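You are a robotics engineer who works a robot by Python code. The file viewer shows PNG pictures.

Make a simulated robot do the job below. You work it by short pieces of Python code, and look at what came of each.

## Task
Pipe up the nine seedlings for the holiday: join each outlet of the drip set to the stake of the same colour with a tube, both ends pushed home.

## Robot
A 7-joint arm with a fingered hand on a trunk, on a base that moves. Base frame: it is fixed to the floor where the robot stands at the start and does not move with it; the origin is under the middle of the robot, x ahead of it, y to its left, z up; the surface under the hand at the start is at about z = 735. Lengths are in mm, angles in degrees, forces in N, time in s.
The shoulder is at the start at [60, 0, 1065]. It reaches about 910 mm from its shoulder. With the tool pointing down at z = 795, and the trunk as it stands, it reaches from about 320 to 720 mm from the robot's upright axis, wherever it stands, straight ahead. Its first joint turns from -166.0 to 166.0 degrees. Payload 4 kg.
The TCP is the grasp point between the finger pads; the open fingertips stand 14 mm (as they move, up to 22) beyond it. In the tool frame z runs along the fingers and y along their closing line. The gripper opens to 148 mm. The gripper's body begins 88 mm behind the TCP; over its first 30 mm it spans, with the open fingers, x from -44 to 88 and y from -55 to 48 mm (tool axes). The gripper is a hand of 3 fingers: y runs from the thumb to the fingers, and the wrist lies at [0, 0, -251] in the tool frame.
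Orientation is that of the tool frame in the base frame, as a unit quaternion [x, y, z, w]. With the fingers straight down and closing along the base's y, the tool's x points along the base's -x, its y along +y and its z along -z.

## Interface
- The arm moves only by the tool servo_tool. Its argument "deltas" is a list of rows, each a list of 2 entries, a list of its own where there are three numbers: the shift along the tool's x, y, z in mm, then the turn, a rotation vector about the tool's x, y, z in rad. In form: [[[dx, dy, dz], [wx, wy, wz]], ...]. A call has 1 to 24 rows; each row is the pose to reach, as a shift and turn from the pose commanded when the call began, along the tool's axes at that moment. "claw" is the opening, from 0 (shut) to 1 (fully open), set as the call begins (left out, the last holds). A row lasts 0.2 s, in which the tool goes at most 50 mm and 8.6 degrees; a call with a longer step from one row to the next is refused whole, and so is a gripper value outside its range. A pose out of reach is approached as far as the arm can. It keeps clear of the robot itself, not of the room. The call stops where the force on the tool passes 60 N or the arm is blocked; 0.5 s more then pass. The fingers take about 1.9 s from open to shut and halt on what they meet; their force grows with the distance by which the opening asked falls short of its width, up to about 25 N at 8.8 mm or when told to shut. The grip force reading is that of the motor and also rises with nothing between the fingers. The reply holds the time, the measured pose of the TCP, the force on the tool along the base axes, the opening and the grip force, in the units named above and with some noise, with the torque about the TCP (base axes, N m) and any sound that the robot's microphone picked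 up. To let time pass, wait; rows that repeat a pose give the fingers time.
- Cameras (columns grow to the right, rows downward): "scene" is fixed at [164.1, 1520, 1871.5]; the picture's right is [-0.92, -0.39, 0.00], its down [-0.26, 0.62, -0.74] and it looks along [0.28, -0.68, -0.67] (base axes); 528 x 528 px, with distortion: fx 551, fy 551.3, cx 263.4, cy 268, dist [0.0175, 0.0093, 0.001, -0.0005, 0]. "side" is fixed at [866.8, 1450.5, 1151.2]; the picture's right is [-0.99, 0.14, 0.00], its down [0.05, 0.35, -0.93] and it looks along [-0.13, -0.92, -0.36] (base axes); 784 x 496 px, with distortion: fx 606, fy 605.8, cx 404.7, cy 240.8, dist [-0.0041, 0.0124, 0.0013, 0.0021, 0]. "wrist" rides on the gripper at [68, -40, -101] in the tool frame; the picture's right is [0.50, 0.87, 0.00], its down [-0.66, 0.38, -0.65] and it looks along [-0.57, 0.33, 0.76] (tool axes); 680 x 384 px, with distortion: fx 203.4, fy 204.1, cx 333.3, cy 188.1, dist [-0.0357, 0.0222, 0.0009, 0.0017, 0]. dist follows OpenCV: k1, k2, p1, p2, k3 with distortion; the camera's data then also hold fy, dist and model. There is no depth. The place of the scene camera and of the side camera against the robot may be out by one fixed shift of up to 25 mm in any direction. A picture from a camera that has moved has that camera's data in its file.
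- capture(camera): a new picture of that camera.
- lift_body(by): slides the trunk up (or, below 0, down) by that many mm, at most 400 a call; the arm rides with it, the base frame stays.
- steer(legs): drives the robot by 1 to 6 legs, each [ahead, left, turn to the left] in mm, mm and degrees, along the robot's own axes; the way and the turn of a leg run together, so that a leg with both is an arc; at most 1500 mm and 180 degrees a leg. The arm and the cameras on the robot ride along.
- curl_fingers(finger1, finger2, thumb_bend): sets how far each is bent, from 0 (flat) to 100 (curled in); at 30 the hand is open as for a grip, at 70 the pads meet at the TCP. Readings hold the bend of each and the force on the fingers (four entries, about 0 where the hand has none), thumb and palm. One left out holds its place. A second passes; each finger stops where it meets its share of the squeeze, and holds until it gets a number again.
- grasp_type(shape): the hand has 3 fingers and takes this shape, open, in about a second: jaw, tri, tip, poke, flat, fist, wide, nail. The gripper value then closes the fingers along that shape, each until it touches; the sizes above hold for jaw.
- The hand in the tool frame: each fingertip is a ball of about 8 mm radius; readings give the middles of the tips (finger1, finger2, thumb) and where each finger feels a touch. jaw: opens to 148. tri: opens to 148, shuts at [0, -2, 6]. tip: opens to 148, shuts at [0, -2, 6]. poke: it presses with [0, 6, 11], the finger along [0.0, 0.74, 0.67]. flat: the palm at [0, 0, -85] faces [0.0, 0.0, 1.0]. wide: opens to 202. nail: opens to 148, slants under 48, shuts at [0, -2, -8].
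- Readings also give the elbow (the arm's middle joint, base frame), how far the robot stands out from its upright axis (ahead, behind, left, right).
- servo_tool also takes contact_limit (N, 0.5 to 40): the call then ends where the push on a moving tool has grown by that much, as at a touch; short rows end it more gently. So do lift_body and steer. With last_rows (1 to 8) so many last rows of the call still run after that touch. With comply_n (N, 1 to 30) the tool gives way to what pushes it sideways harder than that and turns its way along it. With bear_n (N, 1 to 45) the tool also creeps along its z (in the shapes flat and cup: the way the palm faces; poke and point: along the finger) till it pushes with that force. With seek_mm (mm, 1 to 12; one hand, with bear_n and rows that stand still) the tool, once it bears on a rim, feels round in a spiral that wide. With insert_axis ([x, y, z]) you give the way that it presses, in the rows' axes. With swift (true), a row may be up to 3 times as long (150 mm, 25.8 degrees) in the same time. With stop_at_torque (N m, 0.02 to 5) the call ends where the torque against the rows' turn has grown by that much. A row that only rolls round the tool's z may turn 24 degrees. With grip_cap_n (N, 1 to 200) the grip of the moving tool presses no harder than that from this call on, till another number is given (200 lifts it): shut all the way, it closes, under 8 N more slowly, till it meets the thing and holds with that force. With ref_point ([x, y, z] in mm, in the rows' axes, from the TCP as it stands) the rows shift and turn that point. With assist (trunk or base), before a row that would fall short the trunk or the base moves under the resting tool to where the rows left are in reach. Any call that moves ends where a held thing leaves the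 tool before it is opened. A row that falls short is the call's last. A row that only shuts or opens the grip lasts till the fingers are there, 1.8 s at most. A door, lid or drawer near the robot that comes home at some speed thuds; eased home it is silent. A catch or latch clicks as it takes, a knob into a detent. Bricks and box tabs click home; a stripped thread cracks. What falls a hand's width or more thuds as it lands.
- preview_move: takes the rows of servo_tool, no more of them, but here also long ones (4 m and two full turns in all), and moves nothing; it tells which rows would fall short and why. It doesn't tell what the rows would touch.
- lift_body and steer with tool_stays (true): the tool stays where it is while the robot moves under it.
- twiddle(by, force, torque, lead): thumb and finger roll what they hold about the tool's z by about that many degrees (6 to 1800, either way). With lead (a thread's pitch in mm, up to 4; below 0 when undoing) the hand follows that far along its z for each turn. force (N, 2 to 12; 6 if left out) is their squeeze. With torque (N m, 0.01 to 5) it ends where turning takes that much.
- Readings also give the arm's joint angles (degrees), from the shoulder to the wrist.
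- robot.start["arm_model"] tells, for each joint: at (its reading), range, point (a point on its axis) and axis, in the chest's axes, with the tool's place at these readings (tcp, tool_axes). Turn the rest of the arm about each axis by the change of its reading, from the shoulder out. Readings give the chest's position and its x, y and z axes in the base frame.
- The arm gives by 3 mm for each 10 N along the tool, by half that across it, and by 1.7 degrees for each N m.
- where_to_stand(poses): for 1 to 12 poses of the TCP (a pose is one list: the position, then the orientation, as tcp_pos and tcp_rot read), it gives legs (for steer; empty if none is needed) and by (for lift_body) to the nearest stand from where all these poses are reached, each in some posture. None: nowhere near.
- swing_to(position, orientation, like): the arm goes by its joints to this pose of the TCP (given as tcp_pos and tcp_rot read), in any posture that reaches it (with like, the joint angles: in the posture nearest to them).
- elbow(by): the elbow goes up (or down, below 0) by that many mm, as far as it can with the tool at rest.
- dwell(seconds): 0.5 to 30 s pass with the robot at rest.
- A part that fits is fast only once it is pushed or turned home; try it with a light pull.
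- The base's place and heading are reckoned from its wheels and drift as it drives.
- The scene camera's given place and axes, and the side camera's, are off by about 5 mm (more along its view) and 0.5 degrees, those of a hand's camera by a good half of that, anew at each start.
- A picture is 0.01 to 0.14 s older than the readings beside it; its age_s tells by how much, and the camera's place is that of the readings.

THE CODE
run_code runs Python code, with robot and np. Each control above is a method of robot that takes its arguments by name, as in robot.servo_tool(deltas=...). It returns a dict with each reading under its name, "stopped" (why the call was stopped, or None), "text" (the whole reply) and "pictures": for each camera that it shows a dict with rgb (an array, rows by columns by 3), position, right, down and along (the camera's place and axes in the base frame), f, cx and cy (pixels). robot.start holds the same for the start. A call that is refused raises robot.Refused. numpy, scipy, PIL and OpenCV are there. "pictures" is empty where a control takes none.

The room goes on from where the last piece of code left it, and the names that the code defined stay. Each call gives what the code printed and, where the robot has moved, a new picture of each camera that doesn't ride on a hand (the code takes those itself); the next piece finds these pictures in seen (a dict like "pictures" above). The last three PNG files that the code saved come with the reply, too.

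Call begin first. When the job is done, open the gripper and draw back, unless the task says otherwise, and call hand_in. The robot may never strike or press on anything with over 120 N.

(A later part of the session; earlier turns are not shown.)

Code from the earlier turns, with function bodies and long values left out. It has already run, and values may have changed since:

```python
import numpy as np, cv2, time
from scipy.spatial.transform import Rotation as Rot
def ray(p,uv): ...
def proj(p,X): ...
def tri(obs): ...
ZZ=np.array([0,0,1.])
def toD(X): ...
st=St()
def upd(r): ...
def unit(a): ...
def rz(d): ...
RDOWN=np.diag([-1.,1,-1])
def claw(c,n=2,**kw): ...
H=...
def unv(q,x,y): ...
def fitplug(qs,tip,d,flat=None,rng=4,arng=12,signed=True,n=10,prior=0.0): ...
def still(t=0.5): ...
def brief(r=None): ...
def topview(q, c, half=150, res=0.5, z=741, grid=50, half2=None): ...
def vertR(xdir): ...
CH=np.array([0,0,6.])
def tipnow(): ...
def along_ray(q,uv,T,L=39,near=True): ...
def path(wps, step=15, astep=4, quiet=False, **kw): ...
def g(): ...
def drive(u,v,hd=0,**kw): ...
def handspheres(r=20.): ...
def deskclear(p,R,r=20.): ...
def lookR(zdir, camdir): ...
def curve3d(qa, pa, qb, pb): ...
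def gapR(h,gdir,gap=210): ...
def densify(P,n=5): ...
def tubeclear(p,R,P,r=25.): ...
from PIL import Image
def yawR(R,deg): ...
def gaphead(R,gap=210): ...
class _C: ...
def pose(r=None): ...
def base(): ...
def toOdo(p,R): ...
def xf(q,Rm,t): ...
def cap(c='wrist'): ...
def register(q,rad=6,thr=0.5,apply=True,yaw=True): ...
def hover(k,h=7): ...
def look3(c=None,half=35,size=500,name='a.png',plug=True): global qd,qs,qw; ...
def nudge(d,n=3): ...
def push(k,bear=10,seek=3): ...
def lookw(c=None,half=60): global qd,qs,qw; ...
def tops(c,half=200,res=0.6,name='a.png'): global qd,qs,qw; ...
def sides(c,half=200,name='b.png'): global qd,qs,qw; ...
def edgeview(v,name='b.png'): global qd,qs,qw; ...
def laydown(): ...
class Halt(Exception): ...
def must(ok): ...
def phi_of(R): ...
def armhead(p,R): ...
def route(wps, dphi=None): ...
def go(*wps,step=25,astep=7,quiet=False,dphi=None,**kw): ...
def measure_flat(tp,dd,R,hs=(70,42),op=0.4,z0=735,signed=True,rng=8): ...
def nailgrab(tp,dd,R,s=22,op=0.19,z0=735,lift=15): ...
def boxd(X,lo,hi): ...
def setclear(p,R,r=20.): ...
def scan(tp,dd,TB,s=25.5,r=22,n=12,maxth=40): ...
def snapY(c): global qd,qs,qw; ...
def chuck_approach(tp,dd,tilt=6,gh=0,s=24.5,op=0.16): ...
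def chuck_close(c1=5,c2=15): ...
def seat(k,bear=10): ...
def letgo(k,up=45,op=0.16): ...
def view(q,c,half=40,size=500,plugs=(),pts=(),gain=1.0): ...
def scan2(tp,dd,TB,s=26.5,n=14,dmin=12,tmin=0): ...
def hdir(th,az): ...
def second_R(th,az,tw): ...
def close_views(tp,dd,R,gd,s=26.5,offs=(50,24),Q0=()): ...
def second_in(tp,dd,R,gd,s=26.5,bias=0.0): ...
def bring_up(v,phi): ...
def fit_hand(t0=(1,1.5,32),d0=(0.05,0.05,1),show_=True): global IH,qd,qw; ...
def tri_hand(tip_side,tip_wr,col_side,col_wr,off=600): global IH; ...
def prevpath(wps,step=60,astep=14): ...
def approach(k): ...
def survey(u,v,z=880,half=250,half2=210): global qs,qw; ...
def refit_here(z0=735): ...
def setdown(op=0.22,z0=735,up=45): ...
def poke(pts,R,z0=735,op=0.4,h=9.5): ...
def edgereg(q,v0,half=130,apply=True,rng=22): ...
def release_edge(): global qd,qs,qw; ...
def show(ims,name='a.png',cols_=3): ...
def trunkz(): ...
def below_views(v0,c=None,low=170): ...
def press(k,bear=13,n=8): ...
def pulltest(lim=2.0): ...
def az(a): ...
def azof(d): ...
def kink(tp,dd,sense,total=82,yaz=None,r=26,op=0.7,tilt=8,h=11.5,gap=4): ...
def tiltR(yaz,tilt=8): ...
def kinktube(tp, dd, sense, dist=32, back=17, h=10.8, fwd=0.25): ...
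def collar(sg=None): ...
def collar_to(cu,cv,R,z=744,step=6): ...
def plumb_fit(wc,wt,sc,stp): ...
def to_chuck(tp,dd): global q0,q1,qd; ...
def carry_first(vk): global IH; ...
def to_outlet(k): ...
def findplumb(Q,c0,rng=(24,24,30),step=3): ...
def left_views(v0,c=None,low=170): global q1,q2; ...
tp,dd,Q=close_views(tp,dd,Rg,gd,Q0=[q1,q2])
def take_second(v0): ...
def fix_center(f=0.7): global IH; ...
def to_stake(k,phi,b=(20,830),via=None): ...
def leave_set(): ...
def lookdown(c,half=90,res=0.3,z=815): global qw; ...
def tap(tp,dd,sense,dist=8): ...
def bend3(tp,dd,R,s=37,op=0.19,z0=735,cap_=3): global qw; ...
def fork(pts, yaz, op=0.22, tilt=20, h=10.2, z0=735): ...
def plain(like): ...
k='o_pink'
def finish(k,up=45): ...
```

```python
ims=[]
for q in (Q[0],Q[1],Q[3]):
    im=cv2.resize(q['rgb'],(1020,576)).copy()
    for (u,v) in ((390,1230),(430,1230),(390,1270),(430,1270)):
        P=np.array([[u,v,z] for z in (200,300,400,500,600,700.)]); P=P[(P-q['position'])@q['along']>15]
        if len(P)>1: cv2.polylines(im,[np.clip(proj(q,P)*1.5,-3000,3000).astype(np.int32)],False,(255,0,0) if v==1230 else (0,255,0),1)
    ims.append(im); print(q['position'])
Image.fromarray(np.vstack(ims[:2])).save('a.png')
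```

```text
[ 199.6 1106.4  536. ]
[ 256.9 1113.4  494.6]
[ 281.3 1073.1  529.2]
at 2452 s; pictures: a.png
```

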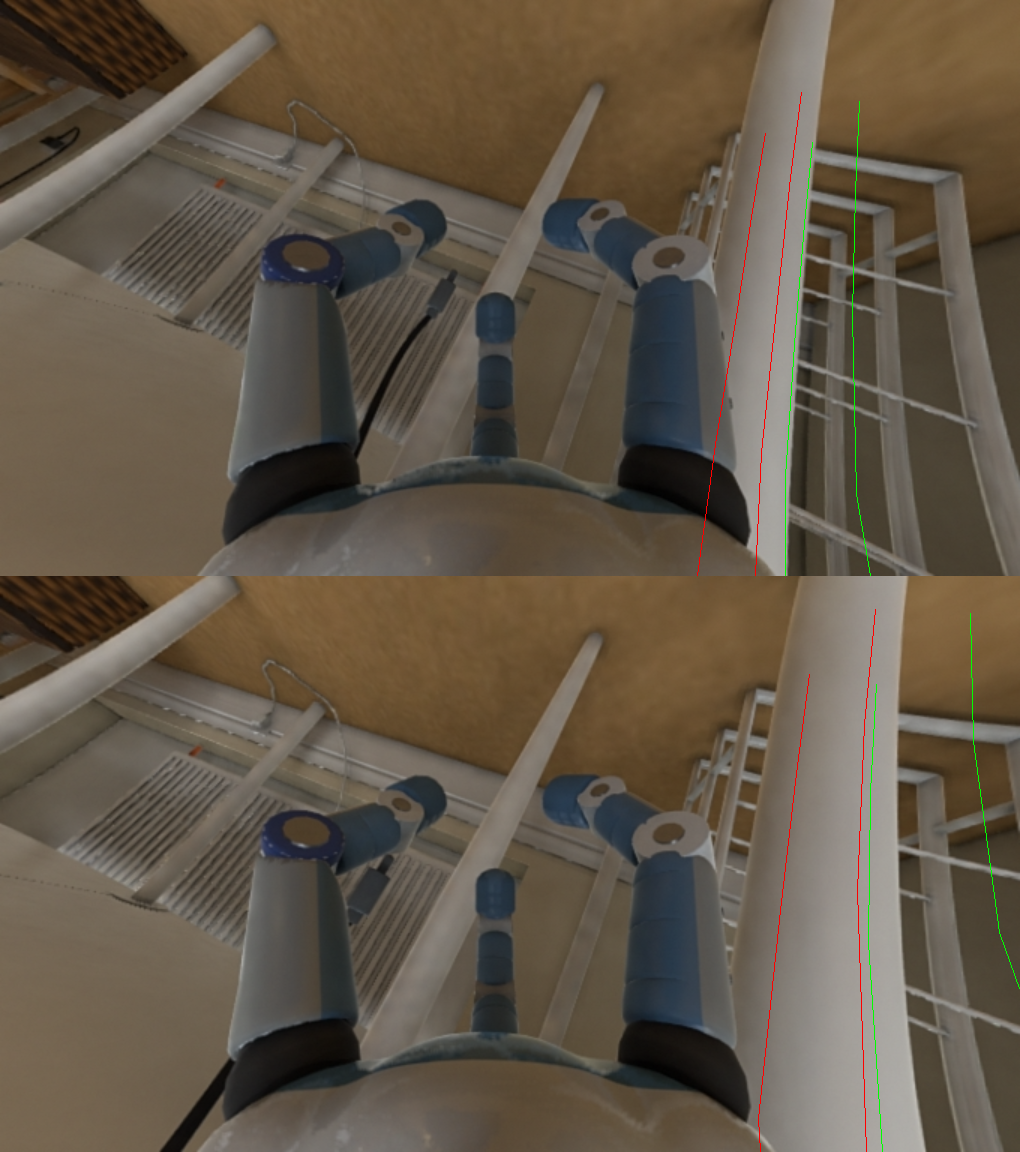

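```python
E=[(Q[0],[(762,40),(735,160),(715,240)],1),(Q[0],[(828,40),(808,200),(792,400),(788,540)],-1),(Q[1],[(795,24),(770,160),(740,360)],1),(Q[1],[(905,24),(897,200),(905,400),(920,540)],-1)]
A=[];b=[]
for q,pts,sg in E:
    for x in pts:
        d=ray(q,np.array(x)/1.5); n=unit([-d[1],d[0],0])[:2]; A.append([n[0],n[1],-sg]); b.append(n@q['position'][:2])
x=np.linalg.lstsq(np.array(A),np.array(b),rcond=None)[0]; print(x,(np.array(A)@x-b).round(1))
LEG=np.array([x[0],x[1],abs(x[2])])
def legclear(p,R,r=28):
    S=handspheres(r); X=p+S[:,:3]@R.T; return (np.hypot(X[:,0]-LEG[0],X[:,1]-LEG[1])-LEG[2]-S[:,3]).min()
for vv in (1100,1135,1170,1205):
    c=np.array([407,vv-4,488.])
    for th,a_,tw in ((38,130,15),(38,138,15),(38,-130,-15)):
        R,gd_=second_R(th,a_,tw); print(vv,a_,[round(float(legclear(c-gd_*o-R@CH,R)),0) for o in (0,24,50)],round(float(deskclear(c-R@CH,R,28)[0])))
```

```text
[ 398.5 1219.8   23.4] [-0.9 -0.   2.6 -0.8  0.2  0.2 -0.9  0.3 -0.4 -1.4  0.7  0.5  0.1  0.1]
1100 130 [9.0, -4.0, -11.0] 18
1100 138 [17.0, 9.0, 3.0] 30
1100 -130 [67.0, 86.0, 107.0] 18
1135 130 [-21.0, -26.0, -26.0] 18
1135 138 [-11.0, -13.0, -20.0] 30
1135 -130 [33.0, 53.0, 73.0] 18
1170 130 [-34.0, -27.0, -16.0] 18
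1170 138 [-26.0, -32.0, -20.0] 30
1170 -130 [-0.0, 19.0, 40.0] 18
1205 130 [-29.0, -9.0, -8.0] 18
1205 138 [-28.0, -9.0, -7.0] 30
1205 -130 [-22.0, -11.0, 9.0] 18
at 2452 s; pictures: none, as the robot has not moved
```

```python
Rr,gr=second_R(38,-130,-15); print(phi_of(Rr),gr)
v0=H['o_pink'][1]; c=np.array([406,v0-4,488.])
p,R=pose(); claw(0.32,n=1); go((p+np.array([-20,0,110]),R),((300,1030,1020),RDOWN@rz(-40)),step=22)
drive(-150,830,tool_stays=True); go(((272,1020,1010),RDOWN@rz(-60)),quiet=True)
upd(robot.lift_body(by=-200)); brief()
prevpath([((272,1020,660),RDOWN@rz(-75)),(c+np.array([-85,-50,0]),Rr),(c-gr*70,Rr),(c,Rr)])
```

```text
-95.0 [0.3 0.7 0.6]
t 2460.7 p [ 299.  1030.2 1020.2] F [-0.3  0.4  0.8] w 46.2 0.1 J [30, 17, 72, 107, -17, 68, -82] []
base [-145.5  827.3    1.3] t 2462.6 p [ 300.3 1029.7 1021.7] F [ 0.1 -0.6 -0.2] w 46.2 0.1 J [22, 27, 64, 96, -25, 73, -82] []
t 2466.7 p [ 272.6 1020.3  810.5] F [-0.3  0.4  0. ] w 46.2 0.1 J [30, 25, 72, 104, -25, 70, -99] []
11 every row is in reach
fingertips at the last pose, as now bent (base frame): [[722.0, 929.0, 463.0], [728.0, 977.0, 487.0], [764.0, 939.0, 496.0]]
at 2467 s; pictures: scene, side
```

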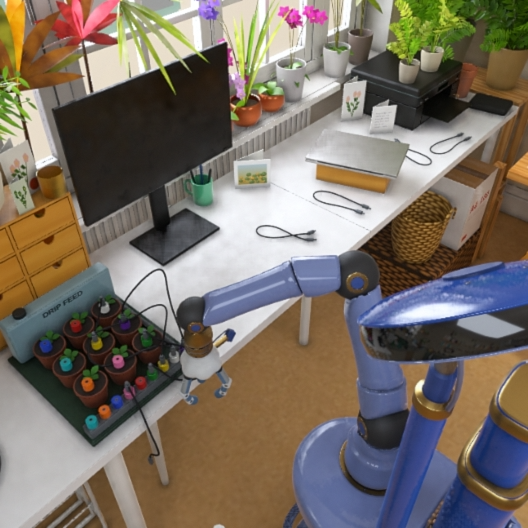

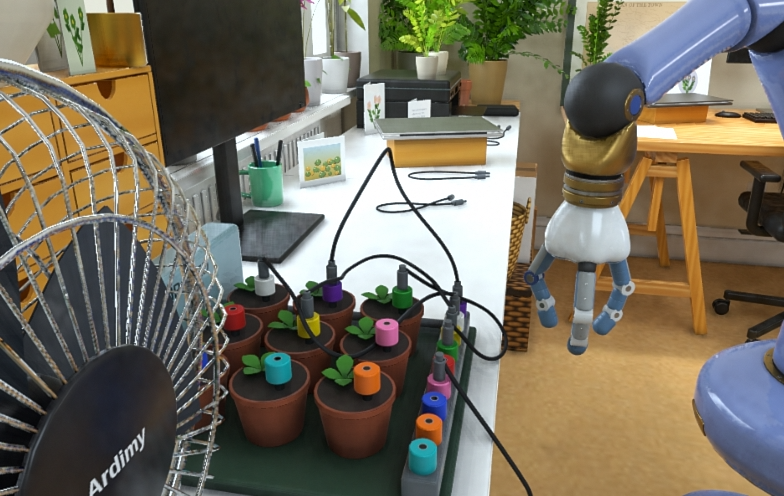

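```python
def clearpath(wps,r=28):
    a,Ra=pose(); m=[1e9,1e9]
    for p,R in route(wps):
        rv=Rot.from_matrix(Ra.T@R).as_rotvec()
        for f in np.linspace(0,1,9):
            pp=a+(p-a)*f; RR=Ra@Rot.from_rotvec(rv*f).as_matrix()
            m=[min(m[0],deskclear(pp,RR,r)[0]),min(m[1],legclear(pp,RR,r) if pp[2]<700 else 1e9)]
        a,Ra=p,R
    return np.round(m,0)
def sgo(*wps,lim=8,r=28,**kw):
    m=clearpath(wps,r)
    if m.min()<lim: raise Halt('clearance %s'%m)
    go(*wps,**kw)
sgo(((272,1020,660),RDOWN@rz(-70)),((275,1040,570),Rr),(c+np.array([-75,-55,0]),Rr),step=18,astep=4); still(0.7); q1=cap('wrist')
sgo((c-gr*65,Rr),step=15); still(0.6); q2=cap('wrist')
show([view(q,c,70,500,gain=1.4) for q in (q1,q2)],'a.png')
print(findplumb([q1,q2],c-ZZ*26,step=4))
```

```text
t 2472.9 p [ 330.4 1075.   486.8] F [0.1 0.3 0. ] w 46.2 0.0 J [26, 76, 50, 124, -155, 34, -46] []
t 2474.9 p [ 385.5 1083.2  450.8] F [ 0.2 -0.3 -0.1] w 46.2 0.1 J [23, 81, 48, 110, -150, 26, -53] []
[(2.13, array([ 406., 1140.,  456.])), (1.98, array([ 406., 1136.,  456.])), (1.72, array([ 406., 1156.,  452.])), (1.69, array([ 406., 1144.,  456.]))]
at 2476 s; pictures: scene, side, a.png
```

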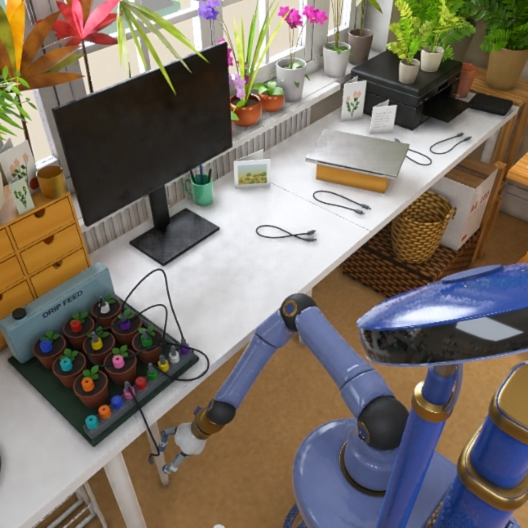

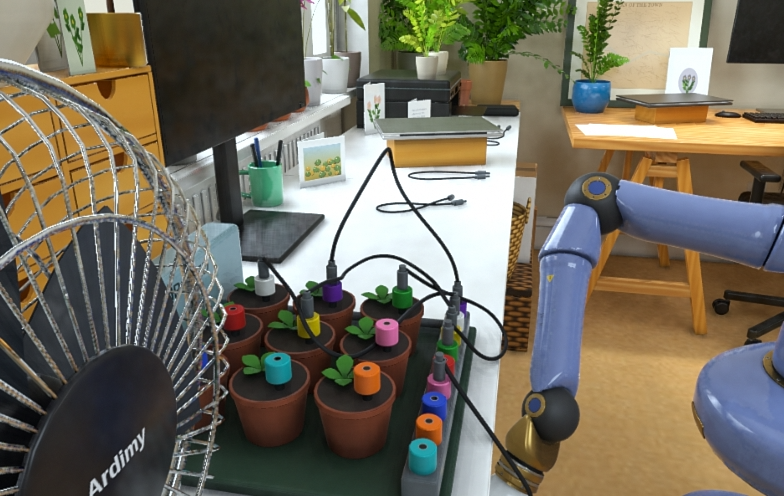

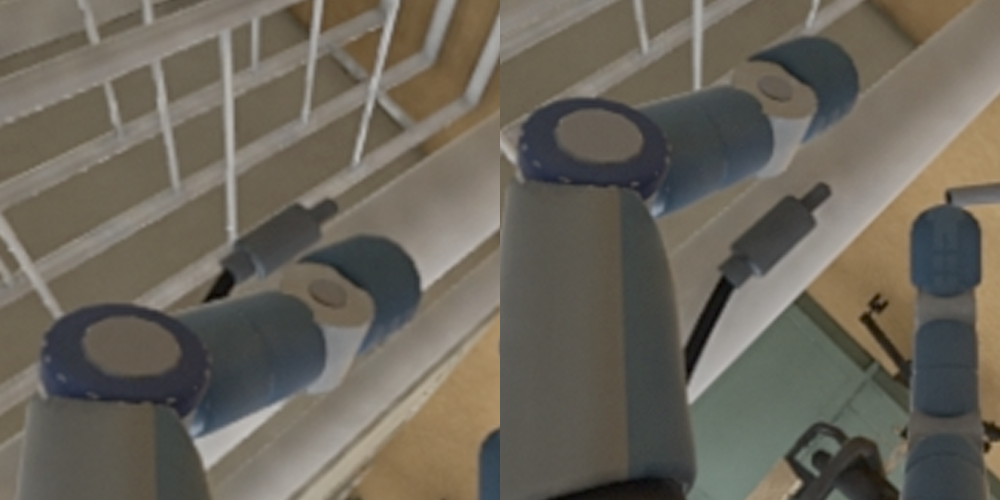

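```python
Xt,e=tri([(q1,unv(q1,333,206)),(q2,unv(q2,326,188))]); Xc,e2=tri([(q1,unv(q1,228,272)),(q2,unv(q2,229,277))]); print(Xt,Xc,e,e2)
tp,dd,s_=fitplug([q1,q2],(Xt+Xc)/2-ZZ*19.3,-ZZ,signed=False,rng=2,arng=2,prior=0.1); print(tp,dd,s_); dd=-ZZ*1.0
pp=tp-dd*26.5-Rr@CH; print(deskclear(pp,Rr,28)[0],legclear(pp,Rr))
tp,dd,Q=close_views(tp,dd,Rr,gr,Q0=[q1,q2],offs=(45,24)); brief()
```

```text
[ 404.4 1133.8  458. ] [ 404.5 1132.   497. ] [array([-0.3,  0.1]), array([ 0.3, -0.1])] [array([-0.,  0.]), array([ 0., -0.])]
[ 404.6 1133.2  458.5] [-0.  0. -1.] 1.81655296832423
20.786131139150143 32.02024234345593
[ 404.1 1132.5  458.6] [0.01, 0.03, -1.0] 1.54 shift [-0.5 -0.7  0.1]
[ 403.7 1133.8  458.4] [-0.0, 0.02, -1.0] 1.64 shift [-0.4  1.3 -0.2]
t 2478.6 p [ 393.3 1112.6  476.4] F [0.1 0.2 0.3] w 46.2 0.1 J [18, 77, 50, 108, -144, 26, -53] []
at 2479 s; pictures: scene, side, a.png
```

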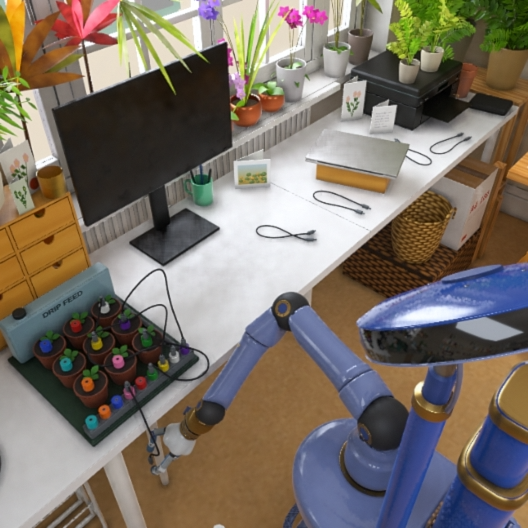

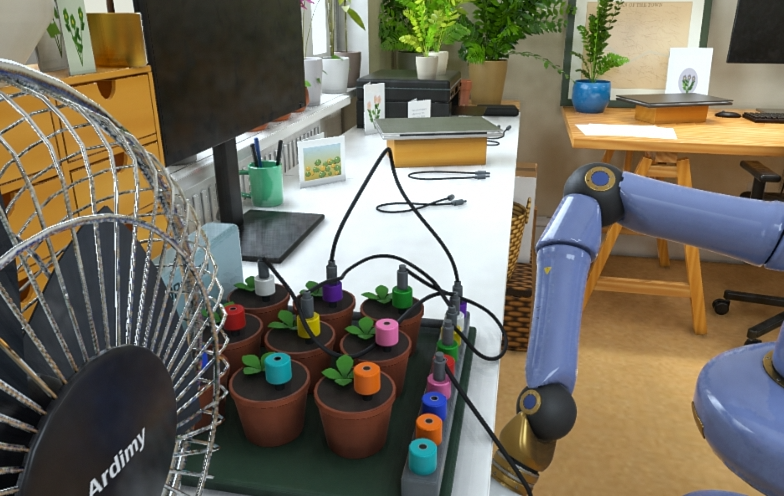

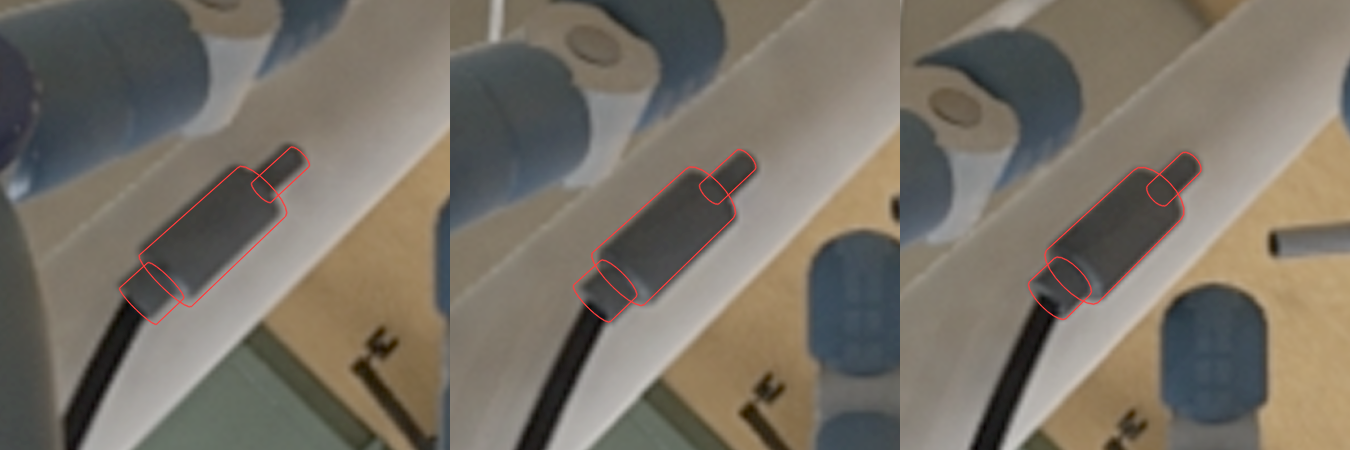

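```python
tp=np.array([404.,1133.3,458.5]); dd=-ZZ*1.0; second_in(tp,dd,Rr,gr,s=27.5)
```

```text
err [-0.3  0.6  0. ]
tip in tool [11.5 12.3 27.7] dir [0.44, 0.44, 0.79] theta 38 axis at z=6: [-0.7  0.2  6. ] s=27.7
at 2483 s; pictures: scene, side, a.png
```

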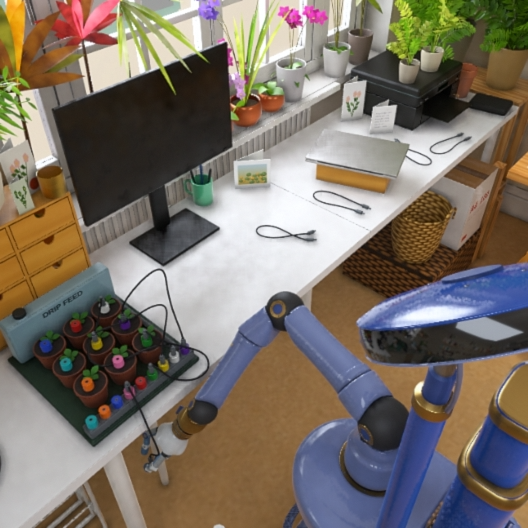

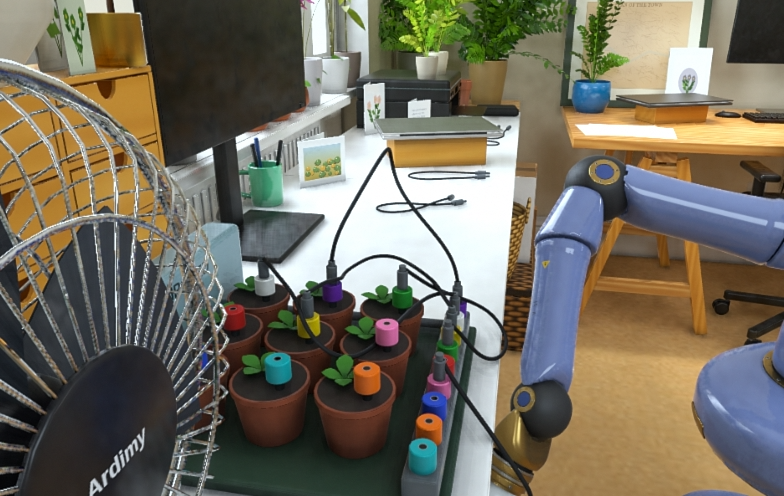

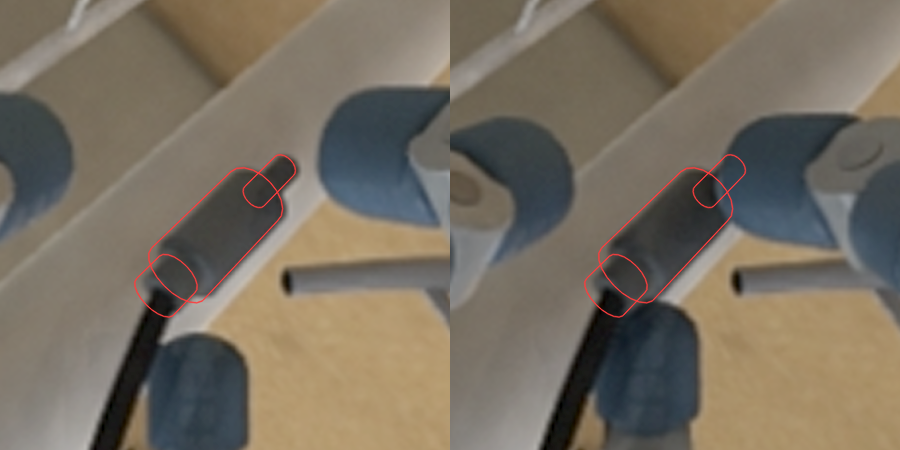

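```python
def take_right(v0):
    chuck_close(3,10); q=cap('wrist'); p,R=pose()
    Image.fromarray(view(q,p+R@np.array([0,0,10.]),35,500,gain=1.6)).save('b.png')
    if st.r['gripper_width']>6:
        sgo(((310,v0-45,520),R),((270,v0-55,570),R),((265,v0-50,660),RDOWN@rz(-65)),((262,v0-20,780),RDOWN@rz(-30)),((290,v0+10,900),RDOWN@rz(27)),step=15,astep=5,r=15); g(); fit_hand()
take_right(v0)
```

```text
w 12.0 [[10.7, 5.5, 6.6], [-12.6, 6.2, 6.0], [-0.3, -13.7, 5.7]] [1.8, 2.6] 2.0
w 12.6 [[10.7, 4.6, 5.5], [-11.1, 5.8, 4.3], [0.5, -12.8, 5.3]] [7.4, 9.0] 8.2
[[5.2, 3.3, 7.0], [-7.6, 1.7, 5.3], [0.1, -8.5, 3.8]]
t 2495.7 p [ 288.8 1145.1  900.5] F [-0.5  0.6 -0.4] w 11.3 6.9 J [-5, 32, 56, 70, -26, 91, -5] ['touch: [[3.8, 2.9, 5.3], [-6.0, 3.3, 5.9], [-0.6, -7.7, 5.3]]']
w 11.3 [[9.8, 5.6, 5.2], [-11.2, 6.1, 5.9], [0.3, -13.5, 5.2]] [5.3, 6.0] 5.2
at 2496 s; pictures: scene, side, b.png, a.png
```

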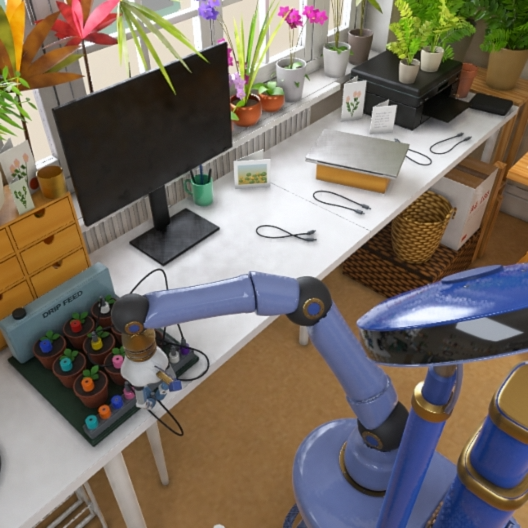

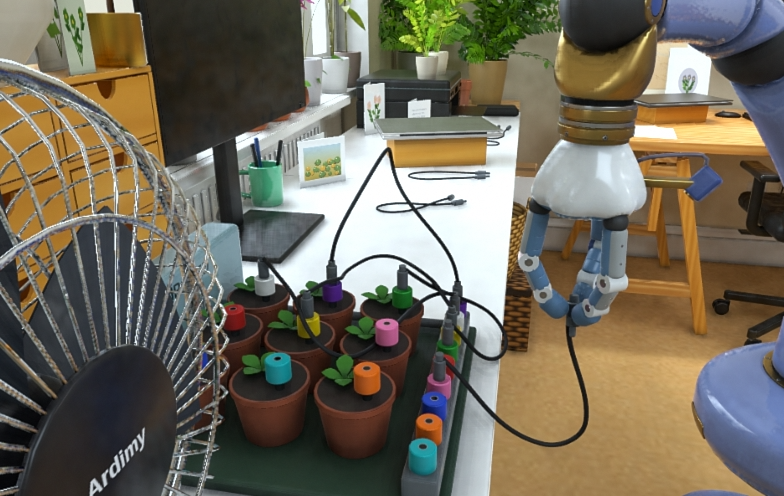

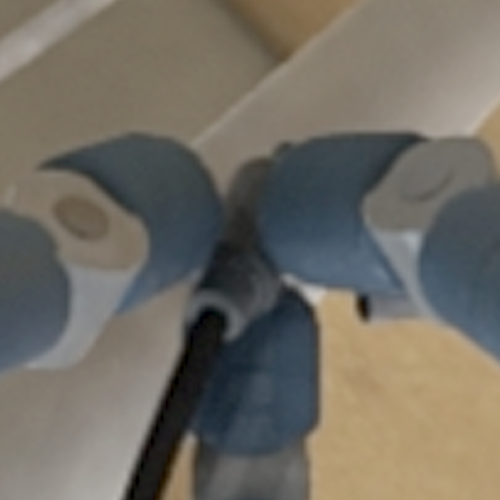

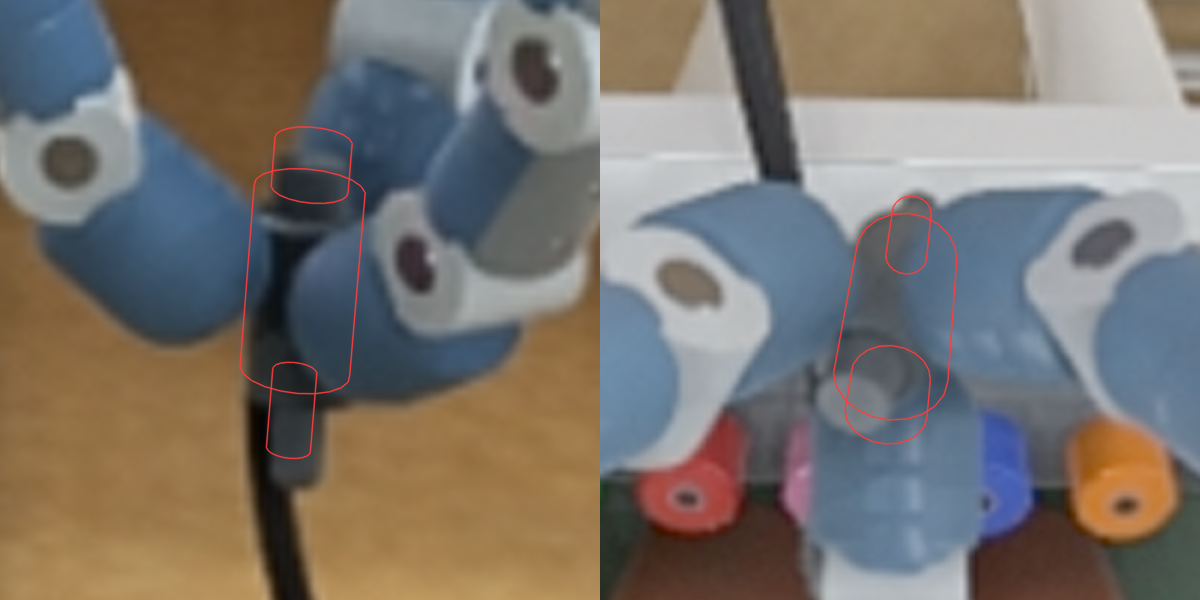

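```python
t,d=tri_hand((297,478),(918,207),(310,165),(852,405)); fix_center()
drive(-30,830,tool_stays=True)
k='s_pink'; to_stake(k,80,b=None); approach(k)
```

```text
[array([-0.9, -0.7]), array([ 0.5, -1.2])] [array([-0.9, -1. ]), array([ 0.7, -1.8])] len 38.4
tip in tool [ 2.   2.4 34.6] dir [0.13, 0.14, 0.98] theta 11 axis at z=6: [-1.7 -1.7  6. ] s=29.1
centre [-0.9 -1. ] axis [-1.8 -1.7] lam -1.1 IH [ 2.4  2.2 33.9] [0.13, 0.14, 0.98]
base [-34.  832.    0.8] t 2499.4 p [ 288.1 1143.4  900. ] F [-0.7 -0.2  0. ] w 11.3 7.1 J [4, 15, 65, 92, -14, 82, 0] ['touch: [[4.2, 2.9, 5.7], [-5.7, 3.7, 6.6], [-0.2, -8.2, 5.6]]']
w 10.8 [[9.8, 5.6, 5.2], [-10.3, 5.5, 6.5], [0.3, -13.5, 5.2]] [5.5, 6.3] 5.7
t 2509.9 p [ 474.3 1115.3  941.4] F [-0.3  0.4 -0.4] w 10.9 7.4 J [-12, 49, 41, 66, -31, 86, 41] ['touch: [[3.7, 2.4, 5.8], [-6.2, 2.3, 5.8], [0.3, -7.1, 4.6]]']
reg [('s_pink', [2.0, -0.2]), ('s_orange', [2.5, -0.5]), ('s_cyan', [2.5, -1.8]), ('s_blue', [2.0, -1.0])]
shift [ 2.3 -0.8] yaw -0.11 n 4
w 10.9 [[9.8, 5.6, 5.2], [-10.3, 5.5, 6.5], [0.0, -14.2, 4.8]] [5.5, 6.0] 5.7
reg [('s_pink', [-1.2, -0.5]), ('s_orange', [-1.0, -1.0]), ('s_cyan', [-1.2, -2.0]), ('s_blue', [-2.2, -1.2])]
shift [-1.2 -1.1] yaw -0.09 n 4
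err 3.1 0.2 t 2513.8 p [ 471.6 1115.7  880.8] F [ 0.8 -0.2 -0.4] w 10.9 7.3 J [-12, 52, 39, 71, -32, 79, 43] ['touch: [[4.7, 2.6, 6.6], [-6.2, 1.2, 6.3], [-0.5, -8.6, 4.9]]']
hover err [ 1.4  0.8 -0.7]
w 10.9 [[9.8, 5.6, 5.2], [-10.3, 5.5, 6.5], [0.0, -14.2, 4.8]] [5.5, 6.0] 5.7
at 2517 s; pictures: scene, side, a.png
```

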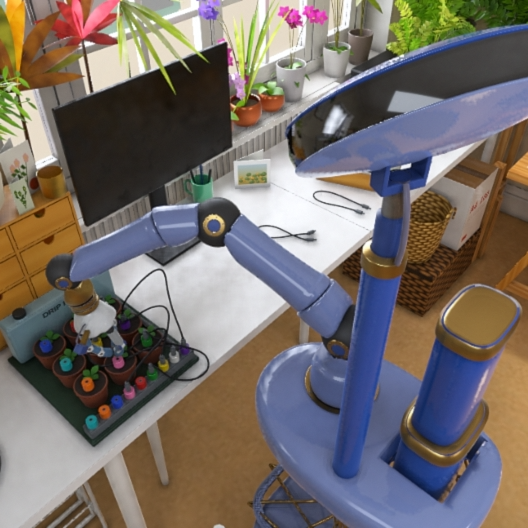

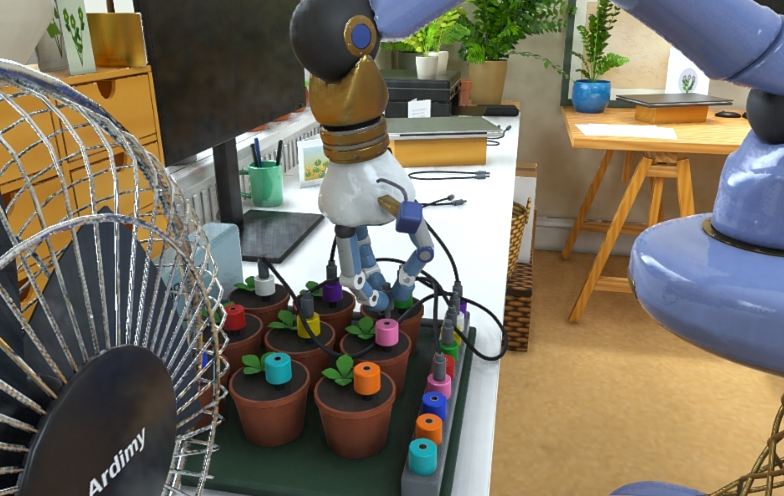

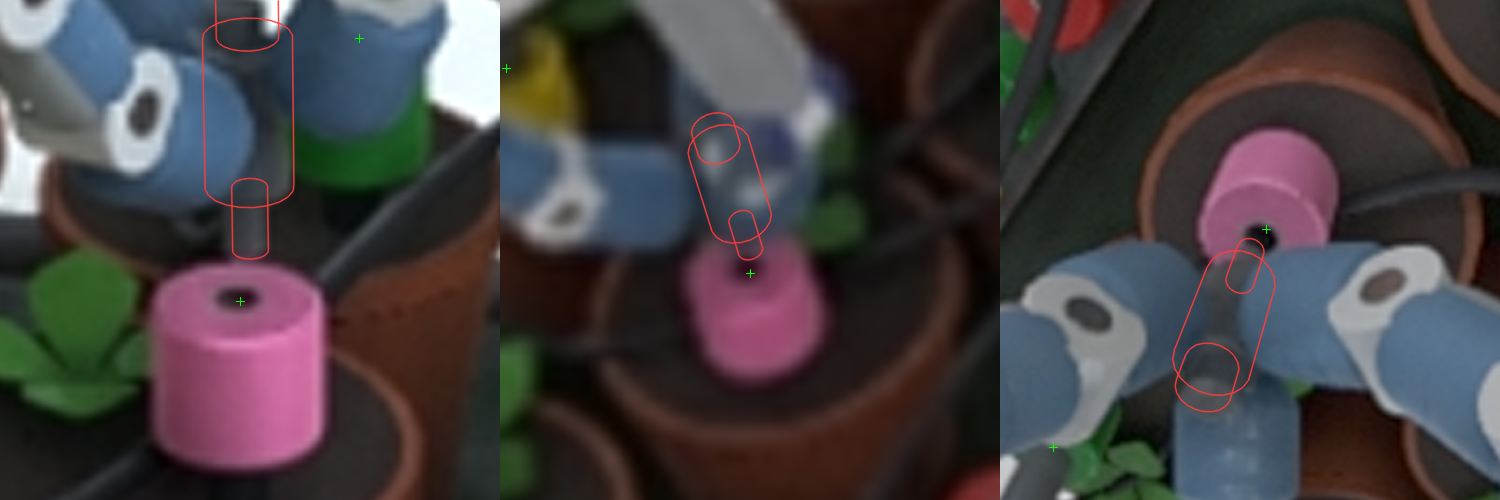

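```python
claw(0.0,n=3,grip_cap_n=14); g(); nudge((1.0,0,0)); finish(k,up=60)
```

```text
w 10.7 [[9.5, 3.6, 5.6], [-10.3, 5.5, 6.5], [-0.1, -13.1, 5.0]] [7.7, 8.0] 8.3
nudged [ 1.2 -0.  -1.2]
touch: tip rel [-0.5  0.5 -3.4] stopped in row 15: the force on the tool changed by as much as was asked; the commanded pose now lies on the row's line, as far along as the tool got [-1.1  0.4 -0.5] None
w 10.6 [[9.5, 4.4, 4.9], [-10.3, 5.5, 6.5], [-0.1, -13.1, 5.0]] [11.6, 12.3] 12.3
seek: tip rel [ -2.    0.5 -11.5]
t 2534.7 p [ 471.1 1116.7  860.1] F [0.5 0.  6.2] w 9.9 14.3 J [-13, 55, 38, 70, -34, 78, 44] ['touch: [[4.2, 2.3, 5.2], [-5.6, 2.8, 6.0], [0.1, -8.7, 5.5]]', 'the tool went since the first touch: [0.3, 1.6, -5.9]', 'heard: snap', 'stopped in row 6: it sank and bears again, or is held from two sides; the commanded pose is now the measured o']
w 9.9 [[7.2, 4.0, 4.8], [-9.9, 5.9, 4.7], [-0.2, -12.6, 5.3]] [12.7, 14.2] 13.9
heard snap
pull [(860.2, 1.0), (860.4, -1.5), (860.5, -1.4), (861.0, -3.8)] None
at 2542 s; pictures: scene, side, a.png
```

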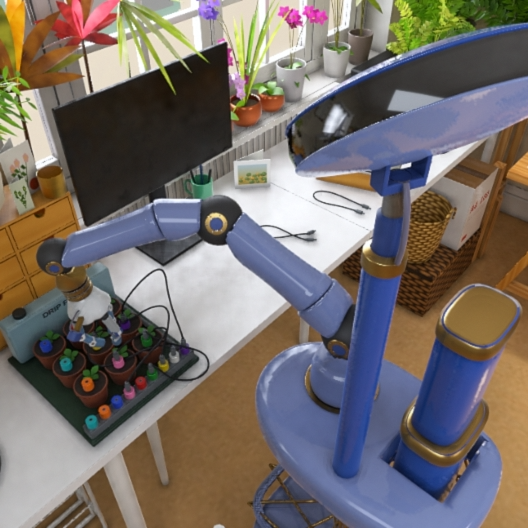

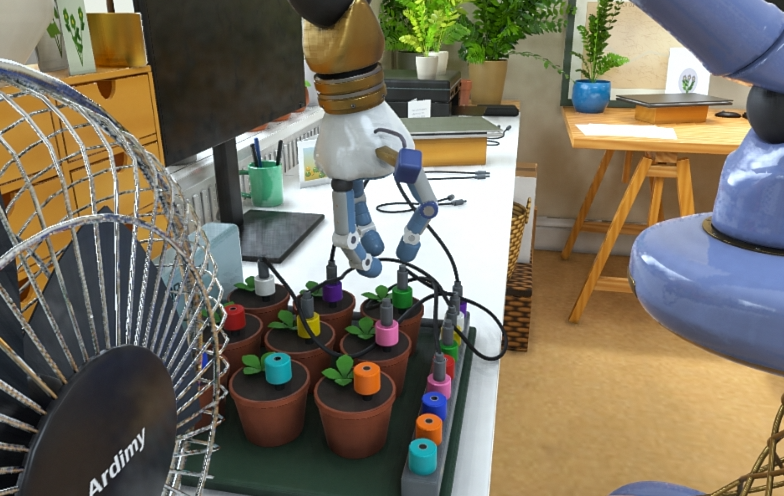

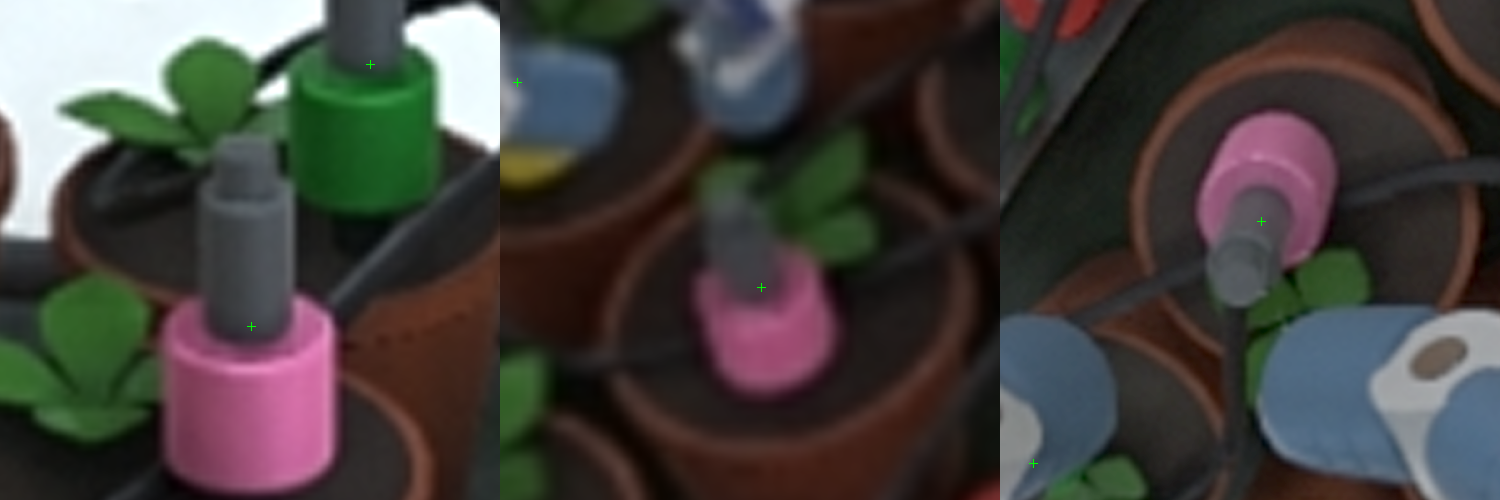

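```python
p,R=pose(); claw(1.0,n=1); go(((470,1130,990),lookR(unit((-0.1,0,-1)),(-1,0,0))),step=20); still(); qw=cap('wrist'); qd=cap('side'); qset=qw; qset_d=qd
show([topview(qw,(520,1100),half=190,res=0.55,z=820),view(qd,(470,1100,830),130,690)],'a.png')
claw(0.3,n=1); leave_set(); drive(-35,400); survey(520,420,z=860,half=170,half2=170)
```

```text
t 2545.6 p [ 469.3 1131.3  989.2] F [ 0.2 -0.3 -0.1] w 147.2 0.0 J [-4, 47, 54, 67, -32, 86, -7] []
base [-32.5 407.8   0.4] t 2555.9 p [ 310.4  464.6 1040. ] F [ 0.3 -0.1  0.1] w 44.4 0.0 J [92, 26, 121, 122, -23, 73, -50] []
t 2560.6 p [519.  420.3 857.8] F [ 0.7  0.1 -0.6] w 146.8 0.1 J [27, 53, 48, 82, -36, 74, -34] []
at 2561 s; pictures: scene, side, a.png, b.png
```

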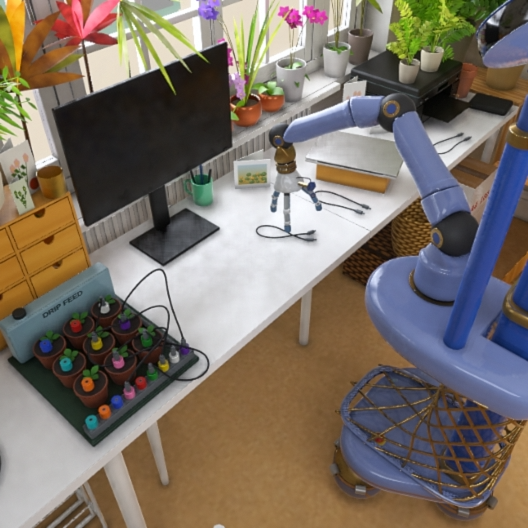

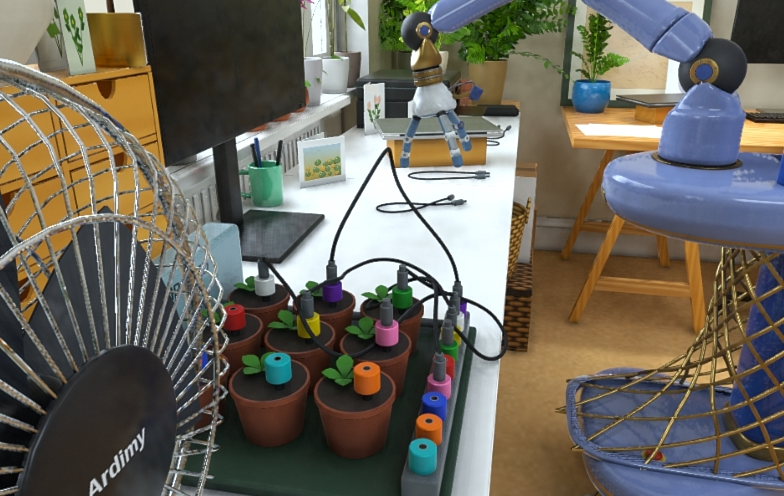

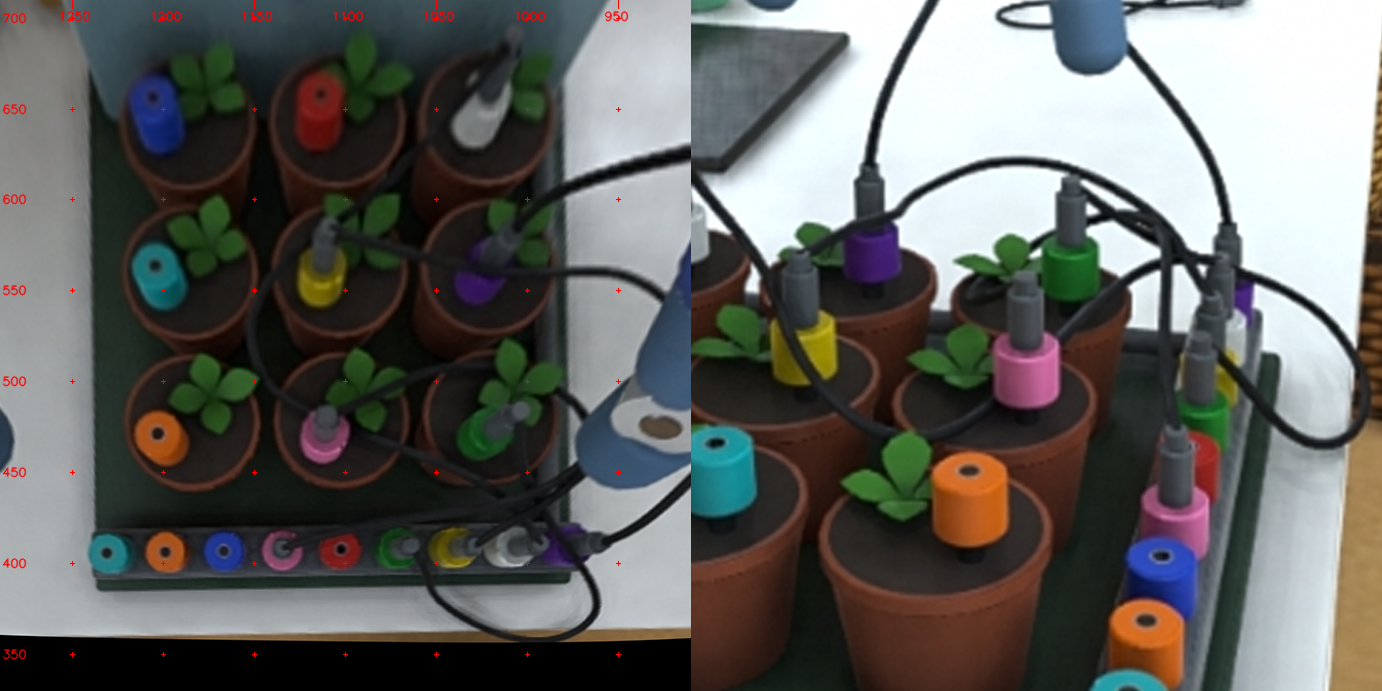

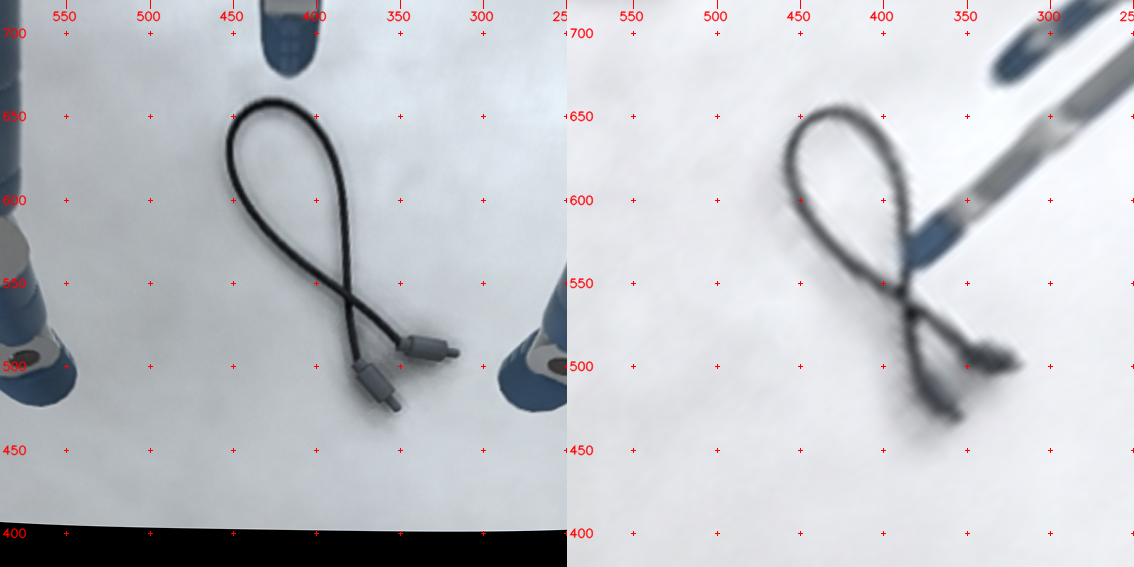

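```python
t2,d2,s_=fitplug([qw],(508,314,742),az(-97),flat=742,rng=4,arng=10); print(t2,d2,s_)
p,R=pose(); go(((400,380,900),RDOWN@rz(-20)),quiet=True); b0=base(); drive(-35,130,tool_stays=True)
go(((520,335,850),RDOWN@rz(-60)),quiet=True); still(); qw=cap('wrist')
t2,d2,s_=fitplug([qw],t2,d2,flat=742,rng=9,arng=8); print(t2,d2,s_)
c=t2-d2*24; n=az(azof(d2)+90)
poke([(c-n*20)[:2],(c-n*15)[:2],(c+n*17)[:2]],tiltR(35),op=0.7,h=11.5)
lookdown((530,350))
```

```text
[507.3 314.9 742. ] [-0.2 -1.   0. ] 4.133743248811304
base [-36.5 132.8   0.8] t 2569.3 p [398.2 384.  901. ] F [ 0.5 -0.2 -0.6] w 146.8 0.0 J [11, 41, 62, 104, -42, 61, -42] []
[507.  316.9 742. ] [-0.1 -1.   0. ] 3.385922491660215
thumb [ -0.4 -59.3   5. ]
down [-0.9 -0.6  0.3]
at 2589 s; pictures: scene, side, a.png
```

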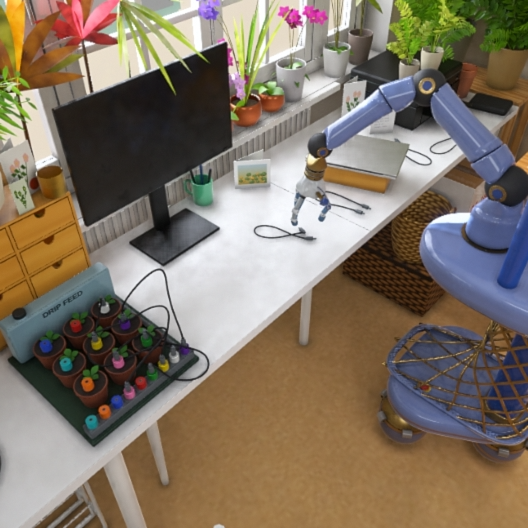

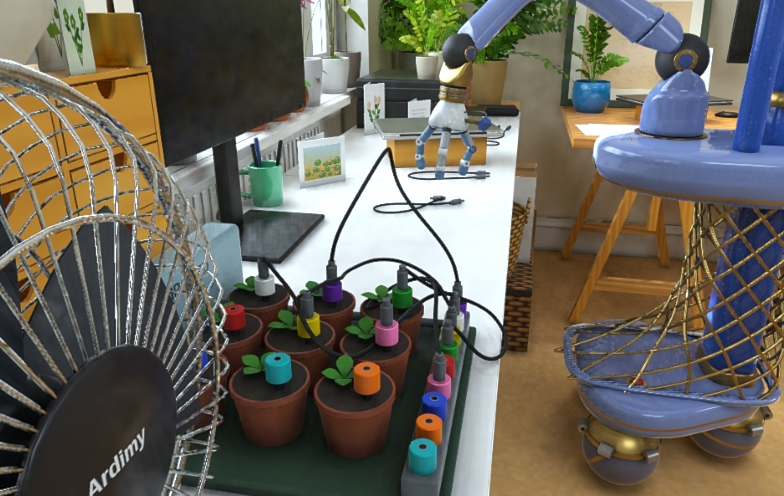

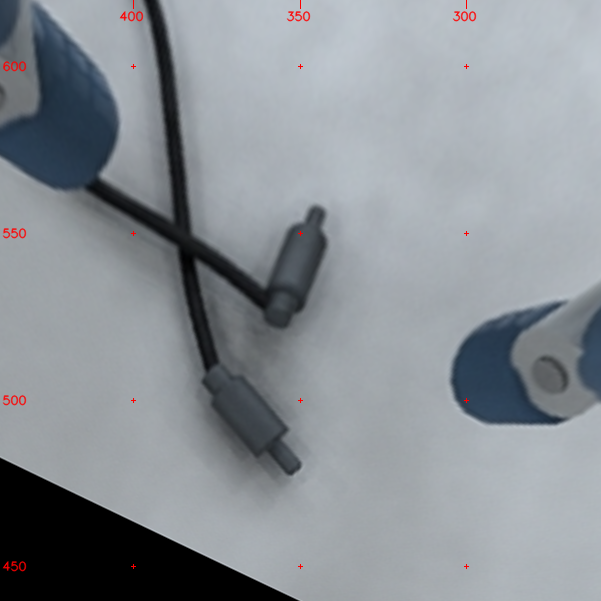

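```python
t1,d1,s_=fitplug([qw],(478,351,742),az(-137),flat=742,rng=4,arng=10); print(t1,d1,s_)
t2,d2,s_=fitplug([qw],(558,344,742),az(-20),flat=742,rng=4,arng=10); print(t2,d2,s_)
c=t1-d1*27; n=az(azof(d1)-90)
poke([(c-n*17.5)[:2],(c-n*14)[:2],(c+n*8+az(45)*4)[:2],(c+n*8+az(90)*28)[:2]],tiltR(125),op=0.7,h=11.5)
p,R=pose(); go(((450,360,860),R),quiet=True); drive(-35,420,tool_stays=True)
Rm=vertR(az(-20)); go(((535,352,830),Rm),dphi=(phi_of(Rm)%360)-phi_of(R))
tp,dd,s_=measure_flat(t2,d2,Rm,hs=(65,42),rng=9)
```

```text
[478.5 351.3 742. ] [-0.8 -0.6  0. ] 3.589429818464248
[557.5 344.4 742. ] [ 0.9 -0.4  0. ] 3.9128490043169446
thumb [  0.1 -59.7   6.9]
down [-0.7  1.2  0.2]
base [-31.9 416.3   1. ] t 2609.5 p [452.9 359.  861.3] F [ 0.9 -0.1  0.2] w 102.4 0.0 J [59, 53, 69, 106, -47, 65, -97] []
t 2617.4 p [533.8 353.6 830.1] F [ 0.3 -0.1  0.1] w 102.4 0.0 J [13, 41, 8, 92, -7, 47, 108] []
[529.8 364.3 742. ] [0.774, -0.633, 0.0] 3.65
[529.3 363.9 742. ] [0.761, -0.649, 0.0] 3.28
at 2622 s; pictures: scene, side, a.png
```

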